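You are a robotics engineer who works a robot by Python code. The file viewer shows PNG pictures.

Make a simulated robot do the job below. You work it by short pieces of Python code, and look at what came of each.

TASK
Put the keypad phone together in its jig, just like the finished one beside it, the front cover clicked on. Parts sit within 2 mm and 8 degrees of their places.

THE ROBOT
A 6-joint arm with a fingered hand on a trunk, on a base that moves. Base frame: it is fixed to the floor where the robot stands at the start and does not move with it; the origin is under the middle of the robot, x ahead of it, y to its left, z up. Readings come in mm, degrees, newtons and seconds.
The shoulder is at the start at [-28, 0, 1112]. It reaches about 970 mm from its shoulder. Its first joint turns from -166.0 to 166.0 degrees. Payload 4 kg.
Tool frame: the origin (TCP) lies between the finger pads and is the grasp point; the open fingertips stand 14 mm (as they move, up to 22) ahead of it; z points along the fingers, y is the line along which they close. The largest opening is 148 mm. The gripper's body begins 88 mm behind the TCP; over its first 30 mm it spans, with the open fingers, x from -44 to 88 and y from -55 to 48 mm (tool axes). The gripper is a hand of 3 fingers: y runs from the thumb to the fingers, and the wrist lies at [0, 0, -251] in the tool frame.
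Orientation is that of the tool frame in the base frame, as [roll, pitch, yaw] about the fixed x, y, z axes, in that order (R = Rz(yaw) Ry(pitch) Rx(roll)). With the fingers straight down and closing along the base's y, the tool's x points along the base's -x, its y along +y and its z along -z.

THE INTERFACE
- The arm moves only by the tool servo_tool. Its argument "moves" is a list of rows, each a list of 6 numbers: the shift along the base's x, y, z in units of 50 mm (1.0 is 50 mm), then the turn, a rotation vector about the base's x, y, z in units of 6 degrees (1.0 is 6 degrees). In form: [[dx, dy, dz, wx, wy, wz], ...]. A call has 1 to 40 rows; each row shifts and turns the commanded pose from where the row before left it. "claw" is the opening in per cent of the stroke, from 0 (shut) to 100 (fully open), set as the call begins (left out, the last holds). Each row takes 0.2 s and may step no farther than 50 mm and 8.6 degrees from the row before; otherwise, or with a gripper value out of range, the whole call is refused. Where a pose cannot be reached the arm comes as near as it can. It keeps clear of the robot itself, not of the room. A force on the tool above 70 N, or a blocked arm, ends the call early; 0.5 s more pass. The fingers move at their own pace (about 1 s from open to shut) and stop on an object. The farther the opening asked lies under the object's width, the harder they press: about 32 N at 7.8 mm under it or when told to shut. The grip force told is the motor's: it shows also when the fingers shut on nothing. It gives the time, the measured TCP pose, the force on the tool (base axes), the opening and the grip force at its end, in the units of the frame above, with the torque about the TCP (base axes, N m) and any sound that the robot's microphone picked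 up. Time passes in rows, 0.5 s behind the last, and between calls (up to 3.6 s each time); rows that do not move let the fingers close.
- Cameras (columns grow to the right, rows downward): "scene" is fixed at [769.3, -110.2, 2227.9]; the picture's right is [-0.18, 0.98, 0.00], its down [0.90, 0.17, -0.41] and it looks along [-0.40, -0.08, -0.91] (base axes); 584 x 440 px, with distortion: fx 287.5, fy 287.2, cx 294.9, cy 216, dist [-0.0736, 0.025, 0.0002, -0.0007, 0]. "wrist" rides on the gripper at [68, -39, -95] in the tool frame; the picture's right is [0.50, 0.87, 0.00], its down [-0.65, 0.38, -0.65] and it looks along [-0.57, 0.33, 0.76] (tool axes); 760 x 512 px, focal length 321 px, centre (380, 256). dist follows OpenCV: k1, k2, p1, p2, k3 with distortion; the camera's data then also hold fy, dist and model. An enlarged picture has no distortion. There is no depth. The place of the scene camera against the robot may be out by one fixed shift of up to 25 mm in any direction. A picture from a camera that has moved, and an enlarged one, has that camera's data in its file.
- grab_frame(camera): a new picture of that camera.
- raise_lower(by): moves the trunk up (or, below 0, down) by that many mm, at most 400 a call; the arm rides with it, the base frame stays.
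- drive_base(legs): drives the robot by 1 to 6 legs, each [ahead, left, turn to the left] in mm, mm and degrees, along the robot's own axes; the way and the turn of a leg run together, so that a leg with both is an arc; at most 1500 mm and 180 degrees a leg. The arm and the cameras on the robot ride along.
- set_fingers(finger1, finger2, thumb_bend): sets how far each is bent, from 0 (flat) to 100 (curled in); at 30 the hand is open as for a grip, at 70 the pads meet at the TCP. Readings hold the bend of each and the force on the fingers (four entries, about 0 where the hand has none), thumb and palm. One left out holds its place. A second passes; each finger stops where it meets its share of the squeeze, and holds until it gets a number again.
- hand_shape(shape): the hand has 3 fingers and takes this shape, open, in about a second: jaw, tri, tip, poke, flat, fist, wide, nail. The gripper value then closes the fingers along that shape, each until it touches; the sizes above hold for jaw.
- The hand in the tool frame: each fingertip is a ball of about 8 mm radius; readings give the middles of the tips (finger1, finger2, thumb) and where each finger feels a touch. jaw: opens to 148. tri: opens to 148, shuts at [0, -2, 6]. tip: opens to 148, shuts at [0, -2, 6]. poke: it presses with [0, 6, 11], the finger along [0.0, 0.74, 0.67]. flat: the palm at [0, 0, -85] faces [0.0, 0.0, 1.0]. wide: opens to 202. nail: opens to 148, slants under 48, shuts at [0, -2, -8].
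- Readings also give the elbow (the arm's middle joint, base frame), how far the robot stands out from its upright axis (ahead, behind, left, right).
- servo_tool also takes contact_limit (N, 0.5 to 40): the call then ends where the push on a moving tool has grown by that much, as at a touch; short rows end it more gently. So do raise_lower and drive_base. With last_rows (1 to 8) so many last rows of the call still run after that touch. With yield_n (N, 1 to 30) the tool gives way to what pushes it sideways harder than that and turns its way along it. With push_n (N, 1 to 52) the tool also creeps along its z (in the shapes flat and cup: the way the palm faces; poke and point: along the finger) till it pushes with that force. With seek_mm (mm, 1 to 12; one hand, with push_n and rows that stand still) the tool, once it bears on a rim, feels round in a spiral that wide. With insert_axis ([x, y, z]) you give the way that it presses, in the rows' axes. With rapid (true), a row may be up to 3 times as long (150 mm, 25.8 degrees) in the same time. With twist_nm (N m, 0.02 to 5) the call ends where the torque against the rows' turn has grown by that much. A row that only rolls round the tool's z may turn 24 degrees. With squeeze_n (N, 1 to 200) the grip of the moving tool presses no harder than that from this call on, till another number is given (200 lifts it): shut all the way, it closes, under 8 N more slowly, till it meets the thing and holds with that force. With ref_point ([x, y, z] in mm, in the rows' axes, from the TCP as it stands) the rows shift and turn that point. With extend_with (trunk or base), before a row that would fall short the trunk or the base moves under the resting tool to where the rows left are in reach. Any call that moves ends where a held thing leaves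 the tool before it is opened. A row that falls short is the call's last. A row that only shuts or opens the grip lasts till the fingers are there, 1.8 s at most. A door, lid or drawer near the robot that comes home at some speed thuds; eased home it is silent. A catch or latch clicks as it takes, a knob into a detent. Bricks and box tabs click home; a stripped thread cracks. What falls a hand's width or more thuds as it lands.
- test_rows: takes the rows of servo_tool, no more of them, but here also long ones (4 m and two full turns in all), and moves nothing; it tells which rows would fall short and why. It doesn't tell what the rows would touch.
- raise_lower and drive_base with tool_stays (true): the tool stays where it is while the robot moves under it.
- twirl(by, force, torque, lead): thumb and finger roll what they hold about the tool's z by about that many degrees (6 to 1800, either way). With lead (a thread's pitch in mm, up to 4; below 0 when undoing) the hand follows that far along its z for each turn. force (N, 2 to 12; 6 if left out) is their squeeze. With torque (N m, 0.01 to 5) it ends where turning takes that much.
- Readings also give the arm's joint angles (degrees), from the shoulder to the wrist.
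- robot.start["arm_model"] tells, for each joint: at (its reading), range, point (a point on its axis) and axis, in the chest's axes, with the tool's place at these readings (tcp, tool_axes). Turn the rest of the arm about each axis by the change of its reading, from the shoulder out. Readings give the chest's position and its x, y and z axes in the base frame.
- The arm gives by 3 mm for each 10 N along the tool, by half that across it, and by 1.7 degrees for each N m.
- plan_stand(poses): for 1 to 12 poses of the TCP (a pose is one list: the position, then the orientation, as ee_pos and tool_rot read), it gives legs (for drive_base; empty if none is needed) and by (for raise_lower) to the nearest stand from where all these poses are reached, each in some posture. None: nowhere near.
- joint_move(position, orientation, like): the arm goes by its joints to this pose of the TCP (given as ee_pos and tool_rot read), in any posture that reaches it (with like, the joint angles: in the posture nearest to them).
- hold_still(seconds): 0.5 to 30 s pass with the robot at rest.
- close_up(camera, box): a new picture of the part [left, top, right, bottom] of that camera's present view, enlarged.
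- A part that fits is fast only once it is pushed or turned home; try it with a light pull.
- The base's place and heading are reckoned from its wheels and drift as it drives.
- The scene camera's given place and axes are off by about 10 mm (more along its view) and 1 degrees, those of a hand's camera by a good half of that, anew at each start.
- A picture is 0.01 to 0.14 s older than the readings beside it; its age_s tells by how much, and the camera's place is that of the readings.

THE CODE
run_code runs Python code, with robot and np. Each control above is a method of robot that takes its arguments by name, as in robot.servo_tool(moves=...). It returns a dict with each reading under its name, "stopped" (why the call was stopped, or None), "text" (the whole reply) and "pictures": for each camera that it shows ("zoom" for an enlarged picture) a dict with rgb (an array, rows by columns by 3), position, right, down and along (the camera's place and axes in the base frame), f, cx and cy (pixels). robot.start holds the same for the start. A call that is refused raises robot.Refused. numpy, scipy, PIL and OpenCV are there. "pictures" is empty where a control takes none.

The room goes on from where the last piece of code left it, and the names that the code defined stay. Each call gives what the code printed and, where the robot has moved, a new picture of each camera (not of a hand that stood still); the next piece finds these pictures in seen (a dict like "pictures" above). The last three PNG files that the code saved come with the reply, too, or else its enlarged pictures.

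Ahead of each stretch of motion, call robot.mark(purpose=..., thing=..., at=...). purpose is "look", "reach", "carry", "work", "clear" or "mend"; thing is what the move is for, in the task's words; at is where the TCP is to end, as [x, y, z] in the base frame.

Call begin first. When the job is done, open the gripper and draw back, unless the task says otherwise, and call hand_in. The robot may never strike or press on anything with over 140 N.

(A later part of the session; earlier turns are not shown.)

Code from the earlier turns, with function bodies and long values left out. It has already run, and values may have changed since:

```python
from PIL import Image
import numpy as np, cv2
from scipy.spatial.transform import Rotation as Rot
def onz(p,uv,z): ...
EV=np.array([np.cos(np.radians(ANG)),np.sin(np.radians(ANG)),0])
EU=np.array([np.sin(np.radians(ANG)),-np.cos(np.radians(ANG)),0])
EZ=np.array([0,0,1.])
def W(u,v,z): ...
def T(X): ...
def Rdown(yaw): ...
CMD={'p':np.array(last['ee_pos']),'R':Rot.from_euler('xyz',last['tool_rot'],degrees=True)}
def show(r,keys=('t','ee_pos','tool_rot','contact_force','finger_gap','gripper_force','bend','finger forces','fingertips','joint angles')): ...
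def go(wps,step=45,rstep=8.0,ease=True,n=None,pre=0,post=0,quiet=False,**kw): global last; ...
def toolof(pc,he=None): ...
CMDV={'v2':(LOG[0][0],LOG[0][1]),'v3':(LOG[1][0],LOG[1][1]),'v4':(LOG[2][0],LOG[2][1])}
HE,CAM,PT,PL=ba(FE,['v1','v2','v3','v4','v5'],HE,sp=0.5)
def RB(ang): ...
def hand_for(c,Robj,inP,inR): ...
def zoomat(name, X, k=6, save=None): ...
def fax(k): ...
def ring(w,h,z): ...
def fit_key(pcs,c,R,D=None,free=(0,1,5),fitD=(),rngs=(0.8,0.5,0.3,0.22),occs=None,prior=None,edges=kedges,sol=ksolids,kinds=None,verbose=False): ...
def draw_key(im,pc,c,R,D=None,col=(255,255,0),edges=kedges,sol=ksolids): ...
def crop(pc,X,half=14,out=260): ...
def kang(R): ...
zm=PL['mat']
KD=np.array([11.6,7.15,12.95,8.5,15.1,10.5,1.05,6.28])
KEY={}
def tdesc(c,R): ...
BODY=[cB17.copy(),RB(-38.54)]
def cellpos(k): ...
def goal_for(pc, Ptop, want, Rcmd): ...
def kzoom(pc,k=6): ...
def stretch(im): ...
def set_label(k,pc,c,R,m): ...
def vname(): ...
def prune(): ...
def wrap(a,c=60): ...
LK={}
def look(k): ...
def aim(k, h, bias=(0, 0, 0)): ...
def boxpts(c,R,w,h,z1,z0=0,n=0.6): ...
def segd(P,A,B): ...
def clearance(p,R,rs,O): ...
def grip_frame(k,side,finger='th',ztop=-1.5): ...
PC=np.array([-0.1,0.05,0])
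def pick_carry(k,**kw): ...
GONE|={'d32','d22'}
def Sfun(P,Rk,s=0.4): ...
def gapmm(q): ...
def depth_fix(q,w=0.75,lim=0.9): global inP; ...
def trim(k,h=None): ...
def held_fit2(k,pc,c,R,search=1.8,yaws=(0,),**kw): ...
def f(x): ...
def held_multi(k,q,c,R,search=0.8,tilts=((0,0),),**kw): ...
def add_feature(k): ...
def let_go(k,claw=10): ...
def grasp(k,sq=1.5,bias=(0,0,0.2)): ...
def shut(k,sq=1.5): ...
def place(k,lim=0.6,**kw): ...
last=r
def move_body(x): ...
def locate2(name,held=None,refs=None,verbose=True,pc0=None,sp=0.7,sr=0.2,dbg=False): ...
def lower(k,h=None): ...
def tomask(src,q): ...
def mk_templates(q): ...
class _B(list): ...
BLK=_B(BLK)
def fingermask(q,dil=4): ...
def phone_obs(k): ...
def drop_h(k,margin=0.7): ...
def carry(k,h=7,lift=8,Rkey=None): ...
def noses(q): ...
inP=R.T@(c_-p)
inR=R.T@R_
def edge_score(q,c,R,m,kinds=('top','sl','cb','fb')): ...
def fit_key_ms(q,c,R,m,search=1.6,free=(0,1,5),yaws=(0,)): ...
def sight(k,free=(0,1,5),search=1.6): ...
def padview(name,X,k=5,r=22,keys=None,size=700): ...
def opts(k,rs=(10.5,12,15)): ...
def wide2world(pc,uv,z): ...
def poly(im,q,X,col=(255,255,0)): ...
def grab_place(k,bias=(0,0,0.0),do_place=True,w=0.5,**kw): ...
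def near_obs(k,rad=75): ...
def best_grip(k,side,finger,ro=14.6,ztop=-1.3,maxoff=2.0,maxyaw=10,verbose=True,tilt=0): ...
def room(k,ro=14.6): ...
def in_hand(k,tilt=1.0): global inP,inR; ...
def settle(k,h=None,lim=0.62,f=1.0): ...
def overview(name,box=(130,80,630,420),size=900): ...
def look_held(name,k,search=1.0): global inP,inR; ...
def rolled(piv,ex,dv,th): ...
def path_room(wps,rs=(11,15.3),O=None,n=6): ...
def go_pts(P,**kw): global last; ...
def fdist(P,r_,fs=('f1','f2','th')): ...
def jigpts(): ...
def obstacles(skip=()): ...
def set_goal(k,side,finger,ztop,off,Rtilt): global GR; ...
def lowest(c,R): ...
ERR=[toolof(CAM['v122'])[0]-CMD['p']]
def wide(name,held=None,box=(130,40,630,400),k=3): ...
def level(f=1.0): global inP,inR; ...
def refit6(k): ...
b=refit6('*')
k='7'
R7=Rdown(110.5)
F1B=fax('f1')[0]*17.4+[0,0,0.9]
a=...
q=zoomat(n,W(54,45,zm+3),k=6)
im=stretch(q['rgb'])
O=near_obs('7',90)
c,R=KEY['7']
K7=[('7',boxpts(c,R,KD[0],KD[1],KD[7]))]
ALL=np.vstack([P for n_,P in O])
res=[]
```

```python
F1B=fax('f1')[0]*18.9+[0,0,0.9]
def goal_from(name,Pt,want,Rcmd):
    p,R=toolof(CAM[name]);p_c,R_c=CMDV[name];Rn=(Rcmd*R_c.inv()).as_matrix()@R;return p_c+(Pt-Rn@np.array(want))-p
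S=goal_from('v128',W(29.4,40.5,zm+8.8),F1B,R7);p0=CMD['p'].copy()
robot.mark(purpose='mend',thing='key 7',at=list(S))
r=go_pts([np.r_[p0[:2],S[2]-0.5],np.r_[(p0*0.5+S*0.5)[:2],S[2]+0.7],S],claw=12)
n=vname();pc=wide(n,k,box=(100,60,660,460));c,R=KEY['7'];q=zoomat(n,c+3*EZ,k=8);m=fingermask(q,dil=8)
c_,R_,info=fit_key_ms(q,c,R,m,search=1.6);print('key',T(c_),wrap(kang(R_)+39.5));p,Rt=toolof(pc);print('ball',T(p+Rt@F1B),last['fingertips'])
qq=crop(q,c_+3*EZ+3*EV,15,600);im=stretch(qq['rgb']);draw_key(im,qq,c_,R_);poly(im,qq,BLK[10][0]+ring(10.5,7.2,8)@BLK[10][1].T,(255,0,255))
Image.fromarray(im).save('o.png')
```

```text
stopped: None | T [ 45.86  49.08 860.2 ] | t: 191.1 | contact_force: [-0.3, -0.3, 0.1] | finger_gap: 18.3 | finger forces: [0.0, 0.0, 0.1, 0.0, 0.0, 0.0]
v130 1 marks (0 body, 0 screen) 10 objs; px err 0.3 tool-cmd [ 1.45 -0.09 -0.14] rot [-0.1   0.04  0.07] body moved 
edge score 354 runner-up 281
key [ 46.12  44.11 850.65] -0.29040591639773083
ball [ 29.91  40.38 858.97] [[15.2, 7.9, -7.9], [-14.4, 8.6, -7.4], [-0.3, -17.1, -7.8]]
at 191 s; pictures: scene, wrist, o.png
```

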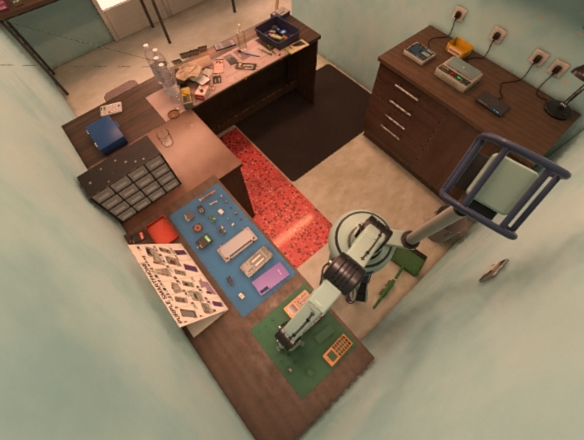

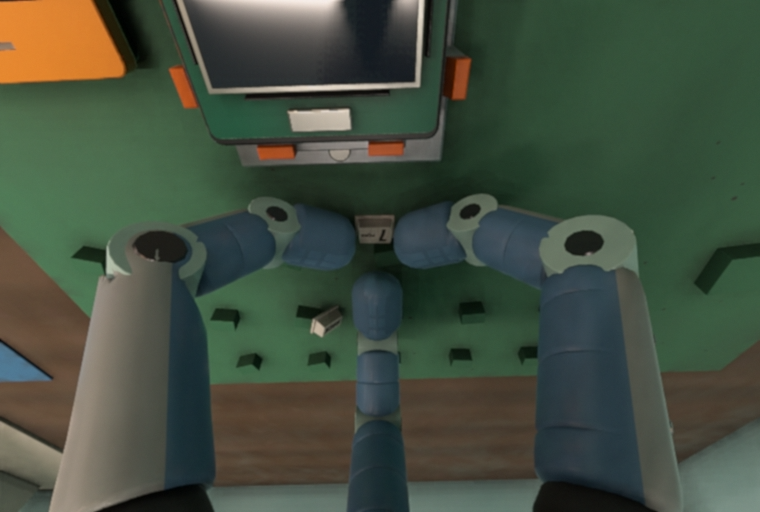

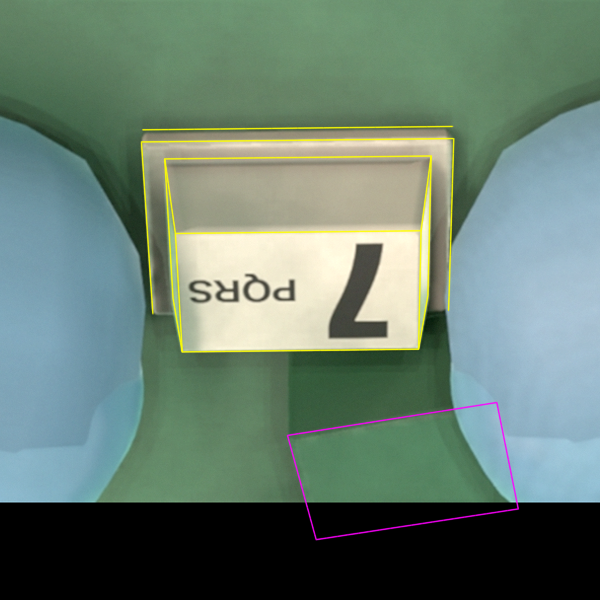

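```python
KEY['7']=(c_,R_);set_label('7',q,c_,R_,m)
S=goal_for(pc,W(30.0,40.5,zm+2.7),F1B,R7);E=goal_for(pc,W(43.6,41.1,zm+2.7),F1B,R7);dz=(CMD['p']-S)[2]
robot.mark(purpose='work',thing='key 7',at=list(E))
r=go_pts([S+0.4*dz*EZ,S,S+0.15*(E-S),S+0.4*(E-S),S+0.65*(E-S),S+0.87*(E-S),E],contact_limit=3)
n=vname();pc=wide(n,k,box=(100,60,660,460));q=zoomat(n,W(54,45,zm+3),k=6);Image.fromarray(stretch(q['rgb'])).save('o.png')
```

```text
stopped: None | T [ 59.7   50.51 853.7 ] | t: 192.8 | contact_force: [-0.2, -0.2, 0.0] | finger_gap: 18.3 | finger forces: [0.0, 0.1, 0.0, 0.0, 0.0, 0.1]
v131 0 marks (0 body, 0 screen) 11 objs; px err None tool-cmd [ 1.41  0.15 -0.88] rot [-0.95 -0.11  0.05] body moved
at 193 s; pictures: scene, wrist, o.png
```

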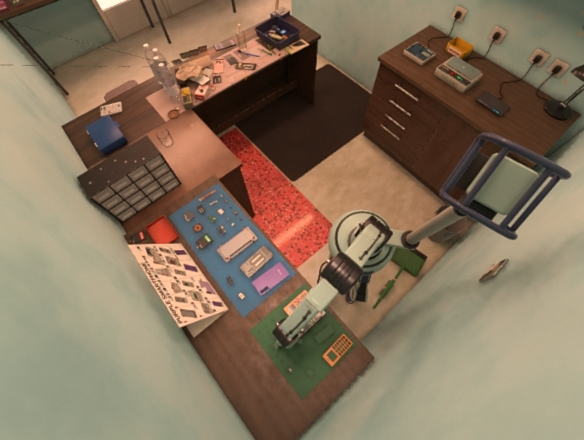

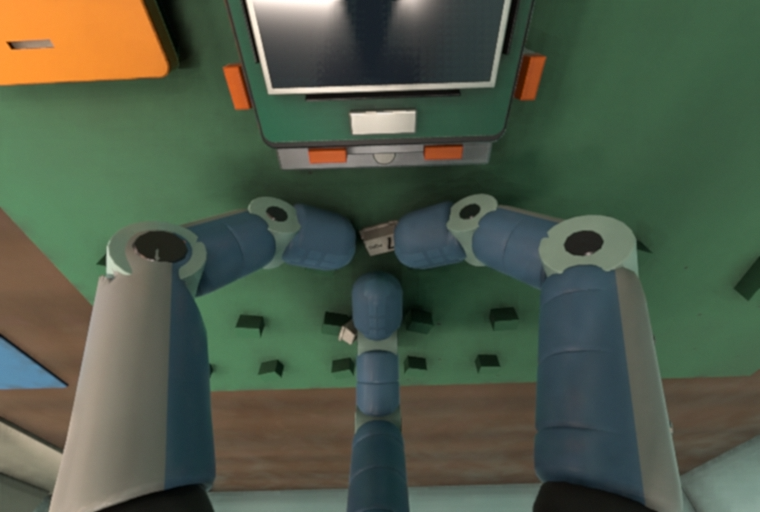

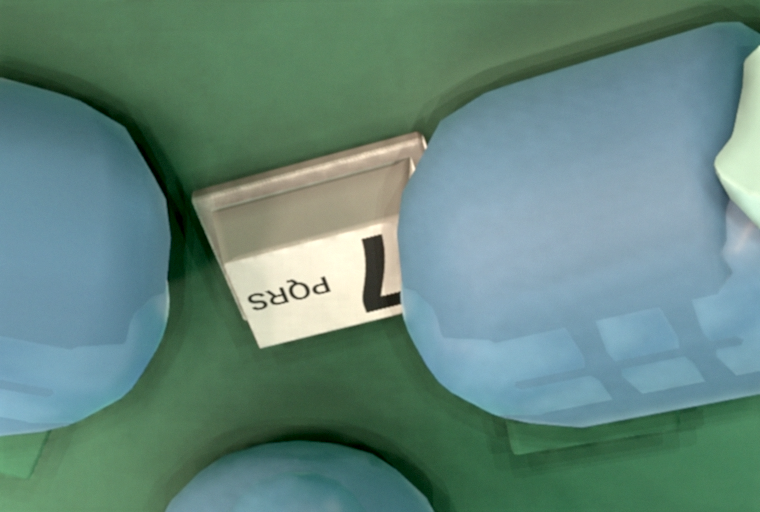

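```python
A=onz(q,(226,262),zm+KD[7]);B=onz(q,(260,348),zm+KD[7]);C=onz(q,(385,221),zm+KD[7]);ex=(A-C)/np.linalg.norm(A-C)
c0=(A+B)/2-ex*KD[0]/2-KD[7]*EZ;R0=np.c_[ex,np.cross(EZ,ex),EZ];m=fingermask(q,dil=8)
c_,R_,info=fit_key_ms(q,c0,R0,m,search=0.8);KEY['7']=(c_,R_);print(T(c_),wrap(kang(R_)+39.5),info['inl'])
p,Rt=toolof(pc);print('top in tool',Rt.T@(c_+KD[7]*EZ-p))
gg=best_grip('7',180,'f1',maxyaw=2.5,maxoff=1.0,ro=14.5,ztop=-1.6);set_goal('7',**gg);GR['pc']=pc
g=c_+KD[7]*EZ-GR['R'].apply(GR['want']);print(T(p),T(g))
O=near_obs('7',90);K7=[('7',boxpts(c_,R_,KD[0],KD[1],KD[7]))]
for x in (0,.25,.5,.75,1):
    Rx_=(Rot.from_rotvec(x*(GR['R']*R7.inv()).as_rotvec())*R7).as_matrix();pp=p+x*(g-p);print(x,clearance(pp,Rx_,(16.7,),O),clearance(pp,Rx_,(16.7,),K7))
im=stretch(q['rgb']);draw_key(im,q,c_,R_);Image.fromarray(im).save('o.png')
```

```text
edge score 203 runner-up 150
[ 57.09  44.48 850.65] 17.08808126574985 0.8421052631578947
top in tool [ 6.82 -0.68 -3.53]
7 180 f1 yaw 98 turn [0. 0. 0.] off [0. 0. 0.] room (2.2, 'blk10') to key 3.1
[ 59.93  50.78 853.51] [ 57.25  44.44 855.33]
0 (0.5, 'BACK') (-0.0, '7')
0.25 (0.1, 'BACK') (1.3, '7')
0.5 (0.0, 'BACK') (2.7, '7')
0.75 (0.3, 'BACK') (3.9, '7')
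1 (1.3, 'BACK') (5.2, '7')
at 193 s; pictures: o.png
```

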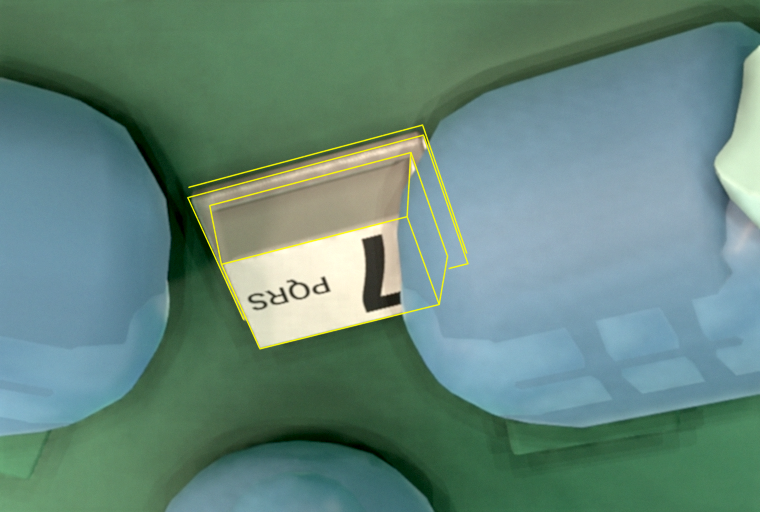

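```python
tg=goal_for(pc,c_+KD[7]*EZ,GR['want'],GR['R']);p0=CMD['p'].copy();robot.mark(purpose='reach',thing='key 7',at=list(tg))
mid=p0+0.75*(tg-p0);mid[2]=tg[2];Rm_=Rot.from_rotvec(0.4*(GR['R']*R7.inv()).as_rotvec())*R7
rows=[];pp,RR=p0,R7
for P_,R__ in ((mid,Rm_),(tg,GR['R'])):
    rows.append([float(x) for x in np.r_[(P_-pp)/50,np.degrees((R__*RR.inv()).as_rotvec())/6]]);pp,RR=P_,R__
last=robot.servo_tool(moves=rows);CMD['p'],CMD['R']=tg,GR['R'];show(last,('t','contact_force','finger forces'))
im=sight('7',search=1.6);room('7',16.7);print(GR['want']);Image.fromarray(im).save('o.png')
```

```text
stopped: None | T [ 55.88  43.99 857.6 ] | t: 193.6 | contact_force: [0.4, 0.5, 0.6] | finger forces: [0.0, 0.0, 0.1, 0.0, 0.1, 0.1]
v132 0 marks (0 body, 0 screen) 12 objs; px err None tool-cmd [1.1  0.1  0.41] rot [-0.18  0.27  0.04] body moved 
edge score 362 runner-up 218
key moved in map [0.32 1.46 0.  ] -0.49 inl 0.73 top in tool [-1.45  0.71 -0.31]
room (0.2, 'BACK')
[ 0.07  0.15 -1.6 ]
at 194 s; pictures: scene, wrist, o.png
```

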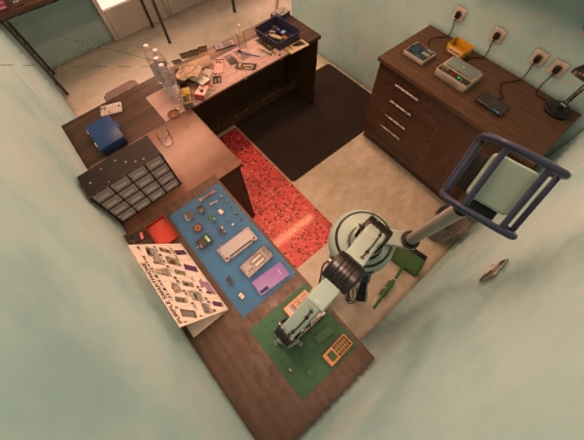

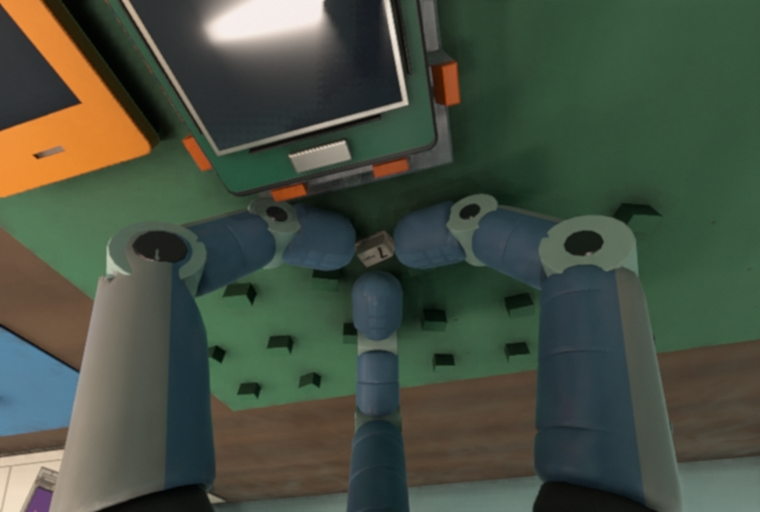

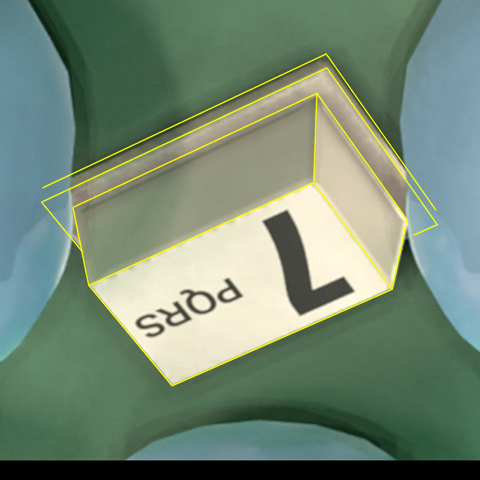

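```python
GR['want']=np.array([-0.5,0.4,-1.5]);c,R=KEY['7'];tg=goal_for(GR['pc'],c+KD[7]*EZ,GR['want'],GR['R'])
r=go([(tg,GR['R'])],n=1,quiet=True);show(r,('t','contact_force','finger forces'));GR['g0']=-0.1
if max(r['finger forces'])<0.6:
    im=shut('7');Image.fromarray(im).save('o.png');print(inR)
```

```text
stopped: None | T [ 56.53  43.36 856.9 ] | t: 194.0 | contact_force: [0.1, -0.2, 0.6] | finger forces: [0.1, 0.1, 0.0, 0.1, 0.0, 0.0]
stopped: None | T [ 56.53  43.36 857.4 ] | t: 195.1 | contact_force: [-0.3, -0.3, 1.8] | finger_gap: 6.1 | finger forces: [2.1, 2.1, 0.1, 0.0, 2.1, 0.0] | fingertips: [[10.3, 5.1, -8.3], [-10.8, 4.1, -8.0], [0.7, -10.8, -7.9]]
  >> touch: [[5.4, 2.2, -0.3], [-6.7, 0.3, 0.7], [-2.0, -5.8, 0.0]]
v133 0 marks (0 body, 0 screen) 12 objs; px err None tool-cmd [ 1.26 -0.24  1.25] rot [-0.12  0.37 -0.04] body moved 
1.24 ncc 0.92 label shift [-0.51 -0.3 ] 0.5; edge inl 0.96; change [-0.51 -0.37  0.  ] [-0.66  0.03  0.54] moved [-0.3  1.2  0. ] 0.5
top in tool [ 0.6   0.63 -0.65] noses (321.0, 424.0) gap-S 0.64
[[-0.86 -0.5  -0.01]
 [-0.5   0.86  0.01]
 [-0.    0.02 -1.  ]]
at 195 s; pictures: scene, wrist, o.png
```

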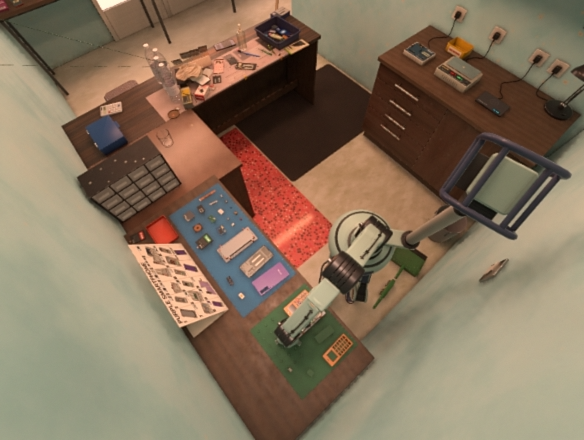

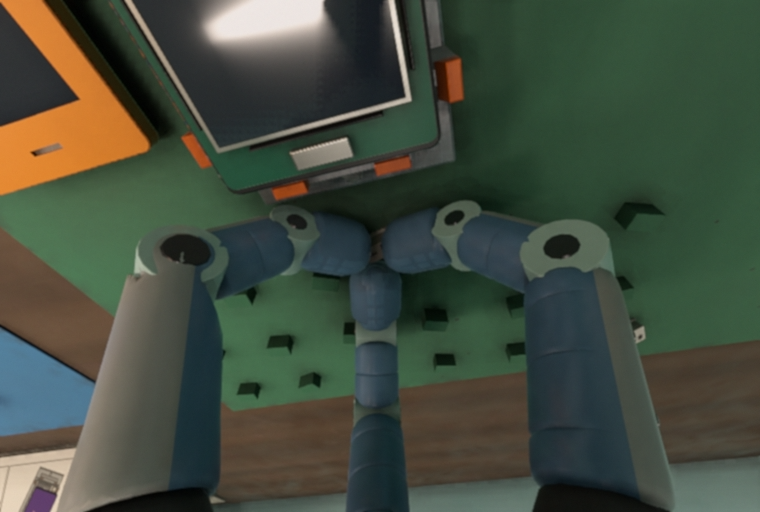

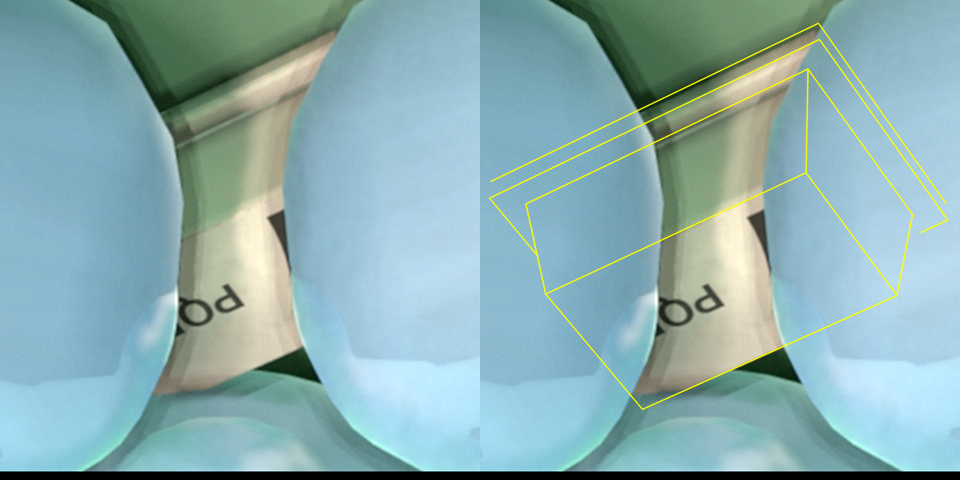

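```python
EM=np.array([1.1,0.0,0.1])
def carry(k,h=7,lift=8,Rkey=None):
    pT,RT=hand_for(cellpos(k),BODY[1] if Rkey is None else Rkey,inP,inR);robot.mark(purpose='carry',thing=f'key {k}',at=list(pT))
    p0=CMD['p'].copy();d=pT-p0;d[2]=0;L=np.linalg.norm(d);hv=pT+h*EZ-BODY[1]@EM
    dR=(RT*CMD['R'].inv()).as_rotvec()
    y0=wrap(CMD['R'].as_euler('xyz',degrees=True)[2]);y1=wrap(RT.as_euler('xyz',degrees=True)[2])
    if abs(y1-y0)>180: dR=dR-2*np.pi*dR/np.linalg.norm(dR)
    sl=lambda a:Rot.from_rotvec(a*dR)*CMD['R']
    wps=[(p0+lift*EZ,CMD['R']),(np.r_[(p0+6/L*d)[:2],max(884,p0[2]+lift+8)],sl(0.1)),(np.r_[(p0+min(max(22/L,0.25),0.5)*d)[:2],898],sl(0.4)),(np.r_[(p0+0.6*d)[:2],901],sl(0.75)),(hv+6*EZ-10/L*d,RT),(hv,RT)]
    r=go(wps,step=28,quiet=True);show(r,('t','contact_force','finger_gap','finger forces','joint angles'))
    if r['stopped']: raise RuntimeError(r['stopped'])
    return look(k)
def lower(k,h=None):
    h=drop_h(k) if h is None else h;LK['h']=h
    e=BODY[1].T@(toolof(LK['pc'])[0]-CMD['p']);bias=-0.6*(EM+[0,0,-0.3]-e)
    tg,Rg=aim(k,h,bias);dz=CMD['p'][2]-tg[2]
    wps=[(tg+0.45*dz*EZ,Rg),(tg,Rg)] if dz>2.5 else [(tg,Rg)]
    r=go(wps,n=len(wps),ease=False,quiet=True);print('release height',h);show(r,('t','contact_force','finger forces'))
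    return look(k)
depth_fix(GR['qz'],w=0.7);place('7',lift=20)
```

```text
gap says dz -0.39 top in tool now [ 0.8   0.52 -0.92]
stopped: None | T [  43.06 -108.36  890.8 ] | t: 197.1 | contact_force: [-0.2, 0.6, 0.1] | finger_gap: 6.2 | finger forces: [1.7, 1.6, 0.0, 0.1, 1.4, 0.1] | joint angles: [27.5, 16.6, 0.0, 130.8, 10.1, 24.6, -27.7]
  >> touch: [[6.1, 3.6, 0.0], [-7.1, 1.2, 0.7], [-3.0, -6.2, 0.4]]
v134 18 marks (4 body, 3 screen) 4 objs; px err 0.09 tool-cmd [1.7  0.39 0.56] rot [0.11 0.31 0.34] body moved [ 0.02 -0.05 -0.04]
1.23 ncc 0.93 label shift [0.11 0.02] -0.0; edges inl 0.95; change [0.05 0.03 0.  ] [ 0.05  0.56 -0.17] noses (320.0, 423.0)
key in cell [0.65 0.45 7.47] yaw -0.19 tilt [ 1.01 -0.19] top in tool [ 0.69  0.49 -0.92] gap-S 0.35
release height 3.2
stopped: None | T [  42.29 -110.42  888.7 ] | t: 197.8 | contact_force: [-0.5, -0.5, -0.5] | finger forces: [1.9, 1.7, 0.0, 0.0, 1.3, 0.0]
  >> touch: [[5.9, 3.5, 0.1], [-6.7, 0.8, -0.2], [-2.9, -5.7, 0.8]]
v135 20 marks (5 body, 3 screen) 3 objs; px err 0.12 tool-cmd [ 1.82 -0.18  0.47] rot [0.22 0.3  0.28] body moved [-0.01 -0.01 -0.01]
1.23 ncc 0.94 label shift [ 0. -0.] 0.3; edges [( inl 0.90; change [-0.05  0.04  0.  ] [0.31 0.54 0.39] noses (320.0, 423.0)
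key in cell [ 0.46 -0.32  3.57] yaw 0.24 tilt [ 1.57 -0.38] top in tool [ 0.68  0.49 -0.92] gap-S 0.4
stopped: None | T [  42.69 -108.54  898.6 ] | t: 199.5 | ee_pos: [628.1, -43.9, 898.6] | contact_force: [0.5, -0.8, -0.1] | finger_gap: 14.3 | fingertips: [[14.1, 8.0, -7.2], [-14.6, 8.2, -8.4], [-0.2, -14.8, -8.0]]
v136 18 marks (4 body, 3 screen) 6 objs; px err 0.11 tool-cmd [ 1.39  0.33 -0.11] rot [0.19 0.3  0.31] body moved [0.   0.01 0.01]
SEAT 7 if flat: offset [ 0.17 -0.37] yaw -0.2 ncc 0.997 | free tilt [0.07 0.05] ncc 0.997
at 200 s; pictures: scene, wrist, o.png
```

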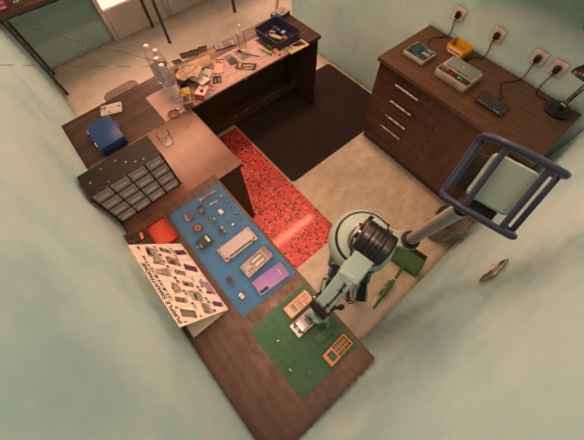

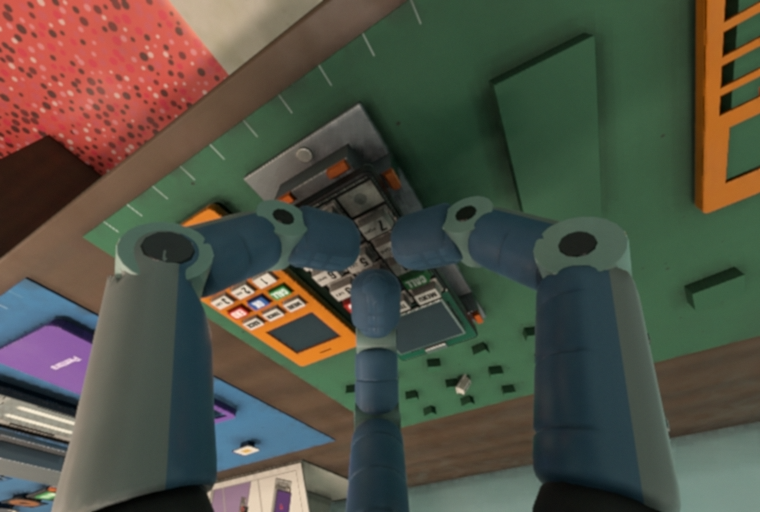

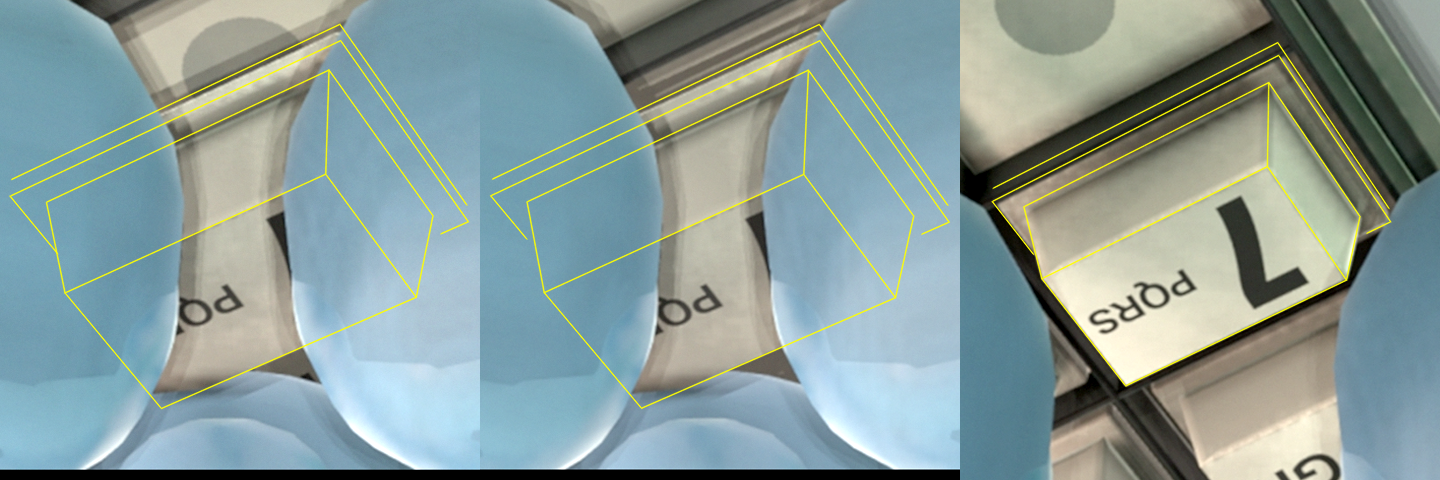

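```python
def keypts(c,R,n=0.5):
    P=[]
    for z,w,h in [(0,15.1,10.5),(1.05,15.1,10.5)]+[(z,12.95-1.35*(z-1.05)/5.23,8.5-1.35*(z-1.05)/5.23) for z in np.linspace(1.05,6.28,8)]:
        xs=np.linspace(-w/2,w/2,int(w/n)+2);ys=np.linspace(-h/2,h/2,int(h/n)+2)
        P+=[[x,y,z] for x in xs for y in ys[[0,-1]]]+[[x,y,z] for x in xs[[0,-1]] for y in ys]
    P+=[[x,y,6.28] for x in np.linspace(-5.8,5.8,16) for y in np.linspace(-3.57,3.57,10)]
    return c+np.array(P)@R.T
def touch_r(KP,p,Rm,f_):
    Q=(KP-p)@Rm
    for r_ in np.arange(19,7,-0.1):
        d=fdist(Q,r_,(f_,))
        if d.min()<0.35: return round(r_,1),Q[d.argmin()].round(1)
    return 0,None
c,R=KEY['BACK'];KP=keypts(c,R);O=near_obs('BACK');xa=np.degrees(np.arctan2(EV@R[:,0],EU@R[:,0]));print(xa)
Rb=Rdown(81+xa);Rm=Rb.as_matrix();xh=R[:,0]*[1,1,0];xh/=np.linalg.norm(xh)
for h in (5,6,7,8):
    for s in (-3,-2,-1):
        p=c*[1,1,0]+s*xh+(zm+h)*EZ;t=[touch_r(KP,p,Rm,f_) for f_ in ('f1','f2','th')]
        print(h,s,[x[0] for x in t],[round(h-x[1][2],1) for x in t],[clearance(p,Rm,(r_,),O) for r_ in (min(x[0] for x in t),16)])
blk=[o for o in obstacles(tuple(KEY)) if o[0].startswith('blk') or o[0]=='jig'];ALL=np.vstack([P[P[:,2]>zm+3] for n_,P in blk]);ALL=ALL[np.linalg.norm((ALL-W(62,80,zm))[:,:2],axis=1)<95]
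res=[]
for u_ in range(52,72,4):
    for v_ in range(62,128,4):
        for an in range(-45,46,7):
            Rm_=Rdown(81+an).as_matrix();Q=(ALL-W(u_,v_,zm+4.7))@Rm_;Q=Q[np.linalg.norm(Q[:,:2],axis=1)<55];res.append((round(min(fdist(Q,11.3).min(),fdist(Q,15.2).min()),1),u_,v_,an))
res.sort(reverse=True);print(res[:25])
```

```text
-17.518639588839456
5 -3 [9.5, 14.7, 14.9] [6.6, 11.4, 11.8] [(-3.5, 'blk7'), (-1.3, 'blk6')]
5 -2 [10.5, 14.6, 14.7] [6.6, 11.4, 11.8] [(-3.1, 'blk7'), (-1.1, 'blk6')]
5 -1 [11.5, 14.4, 14.5] [6.6, 11.4, 11.1] [(-2.5, 'blk7'), (-0.9, 'blk6')]
6 -3 [8.6, 14.5, 14.7] [7.7, 12.1, 11.8] [(-2.9, 'blk7'), (-0.6, 'blk6')]
6 -2 [9.6, 14.3, 14.5] [7.7, 11.4, 11.8] [(-2.6, 'blk7'), (-0.3, 'blk6')]
6 -1 [10.6, 14.1, 14.2] [7.7, 11.4, 11.8] [(-2.2, 'blk7'), (-0.1, 'blk6')]
7 -3 [7.7, 14.2, 14.4] [8.9, 12.1, 11.8] [(-2.2, 'blk7'), (0.2, 'blk6')]
7 -2 [8.7, 14.0, 14.2] [8.9, 12.1, 11.8] [(-2.0, 'blk7'), (0.4, 'blk6')]
7 -1 [9.7, 13.8, 13.9] [8.9, 11.4, 11.8] [(-1.7, 'blk7'), (0.7, 'blk6')]
Traceback (most recent call last):
  File "code171", line 19, in <module>
    print(h,s,[x[0] for x in t],[round(h-x[1][2],1) for x in t],[clearance(p,Rm,(r_,),O) for r_ in (min(x[0] for x in t),16)])
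                                         ~~~~^^^
TypeError: 'NoneType' object is not subscriptable
at 200 s; pictures: none, as the robot has not moved
```

```python
for h in (6,7,8):
    for s in (1.5,2.5,3.5):
        p=c*[1,1,0]+s*xh+(zm+h)*EZ;t=[touch_r(KP,p,Rm,f_) for f_ in ('f1','f2','th')]
        print(h,s,[x[0] for x in t],[tuple(x[1]) for x in t],[clearance(p,Rm,(r_,),O) for r_ in (min(x[0] for x in t)-1,17)])
blk=[o for o in obstacles(tuple(KEY)) if o[0].startswith('blk') or o[0]=='jig'];ALL=np.vstack([P[P[:,2]>zm+3] for n_,P in blk]);ALL=ALL[np.linalg.norm((ALL-W(62,80,zm))[:,:2],axis=1)<95]
res=[]
for u_ in range(52,72,3):
    for v_ in range(62,128,3):
        for an in range(-45,46,6):
            Rm_=Rdown(81+an).as_matrix();Q=(ALL-W(u_,v_,zm+4.7))@Rm_;Q=Q[np.linalg.norm(Q[:,:2],axis=1)<55];res.append((round(min(fdist(Q,11.3).min(),fdist(Q,15.2).min()),1),u_,v_,an))
res.sort(reverse=True);print(res[:30])
```

```text
6 1.5 [13.1, 13.2, 13.3] [(6.8, 4.2, -1.7), (-5.5, 2.8, -5.4), (-0.5, -6.4, -5.1)] [(-1.4, 'blk7'), (0.2, 'blk6')]
6 2.5 [14.1, 12.7, 12.8] [(7.7, 4.7, -1.7), (-4.7, 3.3, -5.4), (0.4, -5.9, -5.1)] [(-1.6, 'blk7'), (0.5, 'blk6')]
6 3.5 [15.1, 12.1, 12.2] [(8.6, 5.2, -1.7), (-3.8, 3.9, -5.4), (1.2, -5.4, -5.1)] [(-2.0, 'blk7'), (0.7, 'blk6')]
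7 1.5 [12.2, 12.9, 12.9] [(6.0, 3.6, -1.9), (-5.5, 2.8, -4.4), (-0.5, -6.4, -4.1)] [(-1.1, 'blk7'), (1.0, 'blk6')]
7 2.5 [13.2, 12.4, 12.4] [(6.8, 4.1, -1.9), (-4.7, 3.3, -4.4), (0.4, -5.9, -4.1)] [(-1.0, 'blk7'), (1.3, 'blk6')]
7 3.5 [14.2, 11.8, 11.9] [(7.7, 4.6, -1.9), (-3.8, 3.9, -4.4), (1.2, -5.4, -4.1)] [(-1.2, 'blk7'), (1.5, 'blk6')]
8 1.5 [11.3, 12.4, 12.5] [(5.5, 3.4, -1.5), (-5.5, 2.8, -3.4), (0.2, -6.0, -3.8)] [(-0.5, 'blk7'), (1.9, 'blk6')]
8 2.5 [12.3, 11.9, 11.9] [(6.4, 3.9, -1.5), (-4.7, 3.3, -3.4), (0.4, -5.9, -3.1)] [(-0.3, 'blk7'), (2.1, 'blk6')]
8 3.5 [13.3, 11.3, 11.3] [(7.3, 4.4, -1.5), (-3.8, 3.9, -3.4), (1.2, -5.4, -3.1)] [(-0.5, 'blk7'), (2.4, 'blk6')]
[(4.6, 58, 104, -27), (3.9, 61, 104, -27), (3.6, 64, 86, 33), (3.6, 61, 86, 33), (3.6, 58, 104, -33), (3.4, 61, 125, 27), (3.4, 61, 65, -33), (3.3, 58, 125, 33), (3.2, 61, 83, 33), (3.1, 61, 107, -27), (3.1, 61, 83, 27), (3.0, 61, 125, 33), (3.0, 61, 104, -21), (3.0, 61, 86, 39), (2.9, 64, 86, 27), (2.9, 64, 83, 33), (2.9, 52, 77, -3), (2.8, 61, 122, 27), (2.8, 61, 65, -27), (2.7, 64, 65, -33), (2.7, 58, 107, -33), (2.7, 52, 71, 3), (2.6, 61, 107, -33), (2.6, 61, 104, -33), (2.6, 58, 107, -27), (2.5, 58, 125, 27), (2.5, 58, 104, -21), (2.5, 58, 86, 33), (2.4, 58, 65, -27), (2.3, 64, 125, 33)]
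at 200 s; pictures: none, as the robot has not moved
```

```python
c,R=KEY['BACK'];yh=np.cross(EZ,xh);low=c+R@[-7.55,0,0];print(T(low))
blk=[o for o in obstacles(tuple(KEY)) if o[0].startswith('blk') or o[0]=='jig'];ALL=np.vstack([P[P[:,2]>zm+3] for n_,P in blk]);ALL=ALL[np.linalg.norm((ALL-W(72,90,zm))[:,:2],axis=1)<95]
def room_at(cc,an,sd):
    KEYs=KEY['BACK'];KEY['BACK']=(cc,RB(an-39.5));g,Rg,_,_=grip_frame('BACK',sd,'th',-1.5);KEY['BACK']=KEYs
    Q=(ALL-g)@Rg.as_matrix();Q=Q[np.linalg.norm(Q[:,:2],axis=1)<55];return round(min(fdist(Q,11.3).min(),fdist(Q,14.6).min()),1)
for dy in (-22,-18,-15,-12,12,15,18,22):
    out=[]
    for dx in (-3,0,4):
        for da in (-20,-10,0,10,20):
            an=xa+da;e=np.cos(np.radians(an))*EU+np.sin(np.radians(an))*EV
            cc=(low+10*xh+dx*xh+dy*yh)*[1,1,0]-2.45*e+zm*EZ
            for sd in (0,180,270): out.append((room_at(cc,an,sd),dx,da,sd,tuple(T(cc)[:2].round())))
    out.sort(reverse=True);print(dy,out[:5])
```

```text
[ 67.16  95.2  850.58]
-22 [(2.3, 4, 20, 0, (71.0, 70.0)), (2.3, 4, -10, 270, (72.0, 71.0)), (2.1, 4, 10, 0, (71.0, 70.0)), (1.9, 0, -10, 270, (68.0, 72.0)), (0.8, 0, 20, 0, (68.0, 71.0))]
-18 [(3.0, 0, -10, 270, (69.0, 76.0)), (2.8, 4, 20, 0, (73.0, 74.0)), (1.8, 0, 20, 0, (69.0, 75.0)), (1.7, -3, -10, 270, (66.0, 77.0)), (1.1, 0, -20, 270, (69.0, 77.0))]
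-15 [(3.1, 0, 20, 0, (70.0, 78.0)), (1.5, 4, 20, 0, (74.0, 77.0)), (1.2, -3, 20, 0, (67.0, 79.0)), (0.8, 0, 10, 0, (70.0, 78.0)), (0.7, -3, -20, 270, (67.0, 80.0))]
-12 [(1.0, 0, 10, 0, (71.0, 81.0)), (0.6, 0, 20, 0, (71.0, 81.0)), (0.3, -3, 10, 0, (68.0, 82.0)), (0.2, -3, 0, 0, (68.0, 82.0)), (-0.2, 4, 20, 0, (74.0, 79.0))]
12 [(-1.1, -3, -20, 270, (76.0, 106.0)), (-1.2, -3, 10, 0, (75.0, 105.0)), (-1.4, 4, -20, 0, (82.0, 104.0)), (-1.8, -3, 20, 0, (75.0, 104.0)), (-2.0, 0, 0, 0, (78.0, 104.0))]
15 [(-0.2, -3, 10, 0, (76.0, 108.0)), (-1.8, -3, -20, 270, (76.0, 109.0)), (-1.9, -3, 0, 0, (76.0, 108.0)), (-2.0, 4, -20, 0, (83.0, 107.0)), (-2.1, -3, 20, 0, (76.0, 107.0))]
18 [(-1.1, -3, 10, 0, (77.0, 111.0)), (-2.1, -3, 20, 0, (77.0, 110.0)), (-2.5, -3, -10, 270, (77.0, 111.0)), (-2.6, 0, 10, 0, (80.0, 110.0)), (-2.8, 4, 20, 180, (83.0, 108.0))]
22 [(-1.1, 4, 20, 180, (85.0, 112.0)), (-2.1, -3, 20, 0, (78.0, 114.0)), (-2.6, 4, 10, 180, (85.0, 112.0)), (-3.0, 0, 20, 180, (81.0, 113.0)), (-3.0, -3, 10, 0, (78.0, 114.0))]
at 200 s; pictures: none, as the robot has not moved
```

```python
k='BACK';c,R=KEY[k];Rb=Rdown(81+xa);g=c*[1,1,0]+2.2*xh+(zm+8.0)*EZ
p0=CMD['p'].copy();pre=g+9*EZ-0.8*ERR[0];d=pre-p0;L=np.linalg.norm(d[:2])
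wps=[(np.r_[(p0+0.4*d)[:2],900],Rdown(74)),(np.r_[(p0+(1-24/L)*d)[:2],890],Rdown(66)),(np.r_[(p0+(1-6/L)*d)[:2],877],Rb),(pre,Rb)];print(path_room(wps))
robot.mark(purpose='reach',thing='key BACK',at=list(g))
r=go(wps,step=32,claw=12,quiet=True);show(r,('t','tool_rot','contact_force','finger forces','finger_gap'))
GONE.add('kBACK');n=vname();prune();pc=wide(n,k,box=(100,60,660,460));q=zoomat(n,c+3*R[:,2],k=8);m=fingermask(q,dil=8)
def fit_lean(q,c,R,m,search=1.6):
    out=[]
    for dx in np.arange(-search,search+.01,0.8):
        for dy in np.arange(-search,search+.01,0.8):
            c_,R_,_,info=fit_key([q],c+dx*EU+dy*EV,R,free=(0,1,5),occs=[m],kinds=('top','sl','cb','ft'),rngs=(0.7,0.4,0.25));out.append((edge_score(q,c_,R_,m,None),c_,R_,info))
    return max(out,key=lambda t:t[0])
s_,c_,R_,info=fit_lean(q,c,R,m);print(s_,'moved',T(c_)-T(c),tdesc(c_,R_))
qq=crop(q,c_+3*R_[:,2],13,480);im=stretch(qq['rgb']);draw_key(im,qq,c_,R_)
Image.fromarray(np.hstack([im,overview(n)])).save('o.png')
```

```text
[(12.8, 'keys'), (15.1, 'jig'), (13.1, 'BACK'), (5.3, 'BACK')]
stopped: None | T [ 73.74  92.28 866.7 ] | t: 201.6 | tool_rot: [180.0, -0.3, 63.6] | contact_force: [-0.5, -0.6, 0.2] | finger forces: [0.0, 0.0, 0.0, 0.0, 0.1, 0.0] | finger_gap: 17.5
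v137 1 marks (0 body, 0 screen) 9 objs; px err 0.84 tool-cmd [ 2.19  0.47 -0.64] rot [0.06 0.38 0.01] body moved 
291.09845948347845 moved [0.2  0.33 0.  ] [ 72.12  94.03 856.25] normal [-0.73  0.18  0.66] tilt 48.6 xaxis [ 0.63 -0.2   0.75]
at 202 s; pictures: scene, wrist, o.png
```

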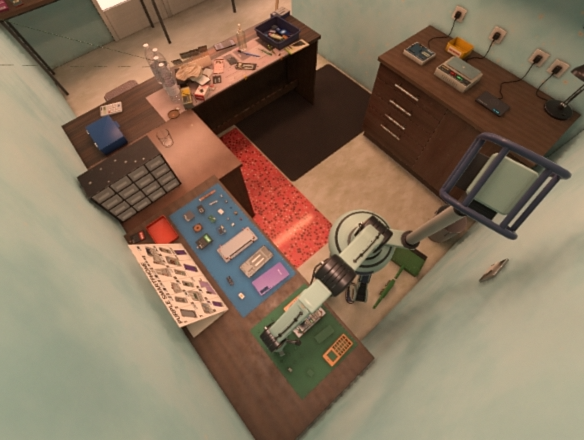

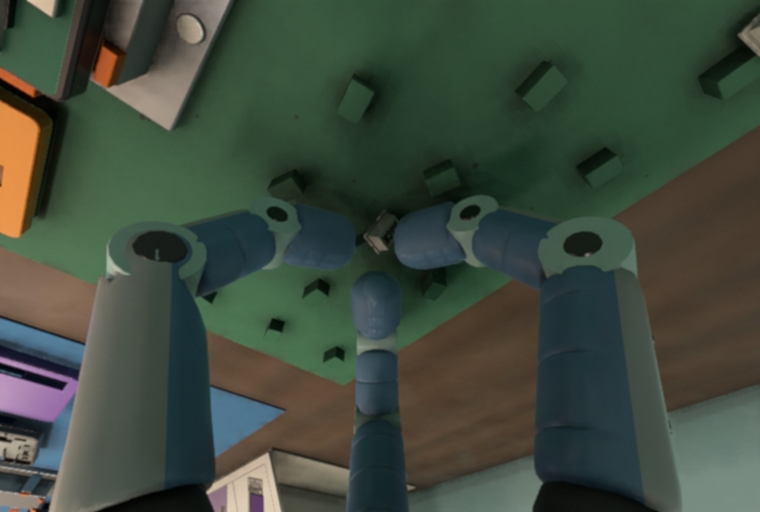

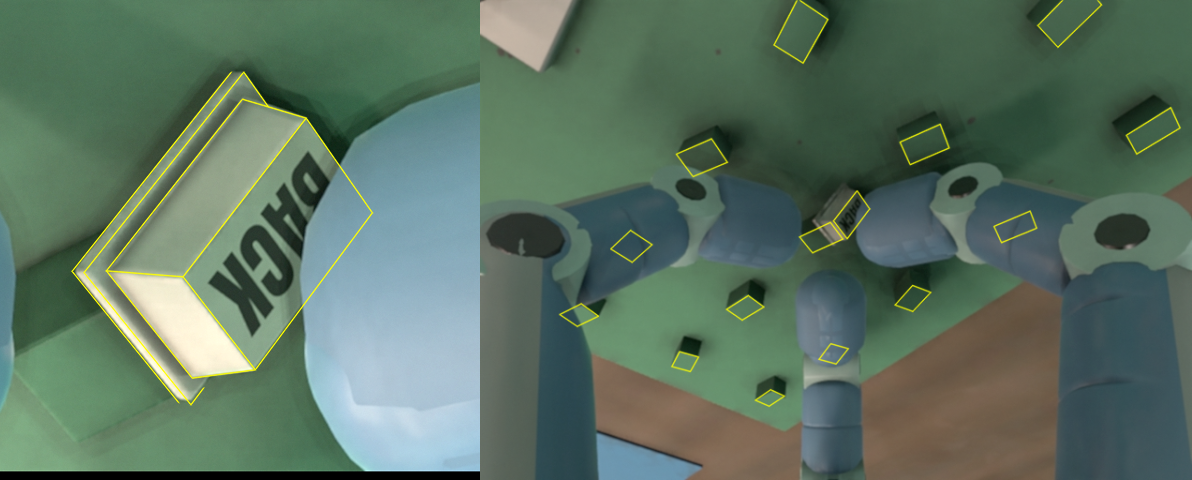

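```python
KEY[k]=(c_,R_);c,R=KEY[k];xh=R[:,0]*[1,1,0];xh/=np.linalg.norm(xh);yh=np.cross(EZ,xh)
g=c*[1,1,0]+2.2*xh+(zm+8.0)*EZ;tg=goal_for(pc,g,PC,Rb)+np.array([0,0,-0.3]);dz=(CMD['p']-tg)[2]
r=go_pts([tg+0.45*dz*EZ,tg])
if max(r['finger forces'])<0.6:
    r=go([(CMD['p'],CMD['R'])],n=1,claw=0,squeeze_n=1.5,quiet=True);show(r,('t','contact_force','finger_gap','finger forces','fingertips'))
n=vname();pc=wide(n,k,box=(100,60,660,460));q=kzoom(pc,10);m=fingermask(q,dil=8);p,Rt=toolof(pc);print('tcp height',p[2]-zm)
qq=crop(q,c+3*R[:,2],11,560);im=stretch(qq['rgb']);im2=im.copy();draw_key(im2,qq,c,R);Image.fromarray(np.hstack([im,im2])).save('o.png')
```

```text
stopped: None | T [ 72.94  92.78 858.8 ] | t: 202.4 | contact_force: [-1.3, -0.8, 1.7] | finger_gap: 17.6 | finger forces: [0.0, 2.0, 0.0, 0.0, 0.1, 0.0]
  >> touch: [-, [-11.7, 0.6, -0.9], -]
v138 0 marks (0 body, 0 screen) 8 objs; px err None tool-cmd [ 2.    0.48 -0.27] rot [0.22 0.47 0.12] body moved 
tcp height 8.064474812504386
at 202 s; pictures: scene, wrist, o.png
```

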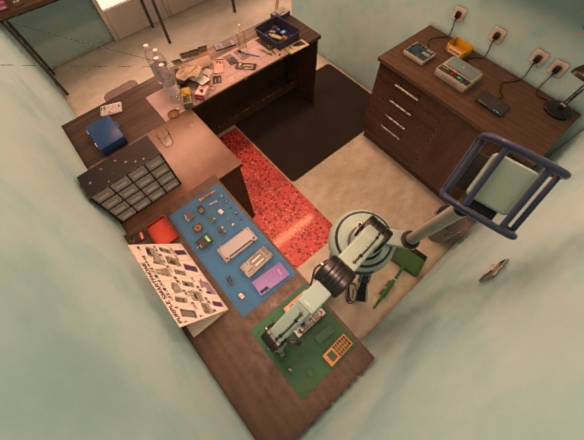

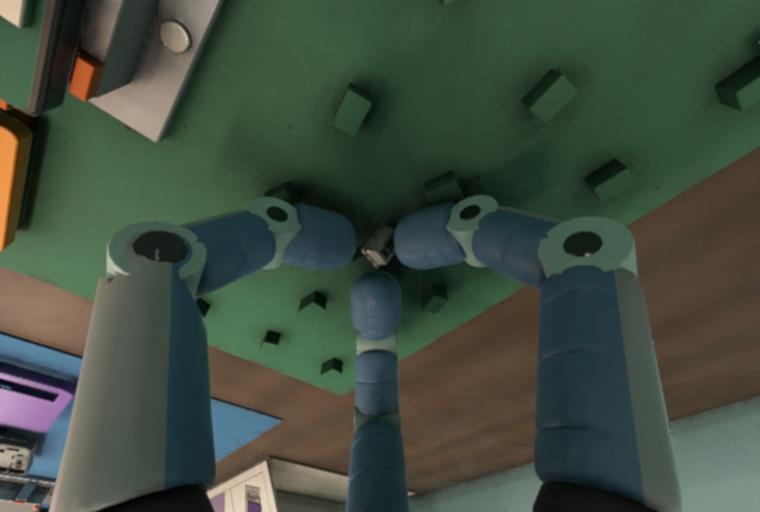

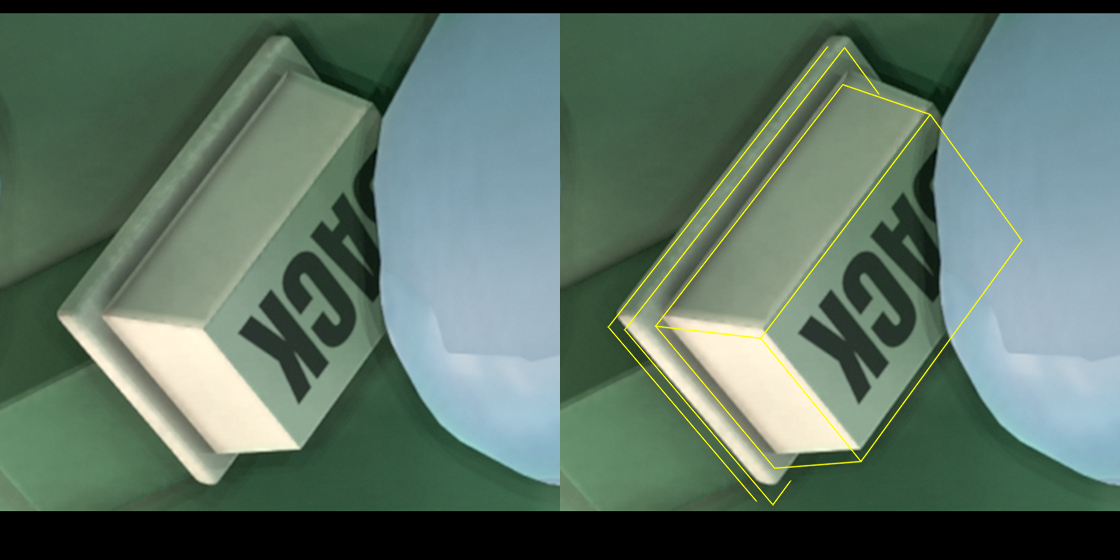

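```python
r=go_pts([CMD['p']+1.0*EZ-1.3*xh])
if max(r['finger forces'])<0.6:
    r=go([(CMD['p'],CMD['R'])],n=1,claw=0,squeeze_n=1.5,quiet=True);show(r,('t','contact_force','finger_gap','finger forces','fingertips'))
n=vname();pc=wide(n,k,box=(100,60,660,460));q=kzoom(pc,9);m=fingermask(q,dil=8);p,Rt=toolof(pc);print('tcp height',p[2]-zm)
qq=crop(q,c+3*R[:,2],11,560);im=stretch(qq['rgb']);im2=im.copy();draw_key(im2,qq,c,R);Image.fromarray(np.hstack([im,im2])).save('o.png')
```

```text
stopped: None | T [ 71.16  91.96 860.  ] | t: 203.1 | contact_force: [-0.3, -0.2, 0.9] | finger_gap: 17.6 | finger forces: [0.1, 1.0, 0.0, 0.0, 0.1, 0.1]
  >> touch: [-, [-12.1, 2.1, -1.5], -]
v139 0 marks (0 body, 0 screen) 8 objs; px err None tool-cmd [ 1.7  -0.29 -0.07] rot [-0.02  0.21 -0.17] body moved 
tcp height 9.267143277987657
at 203 s; pictures: scene, wrist, o.png
```

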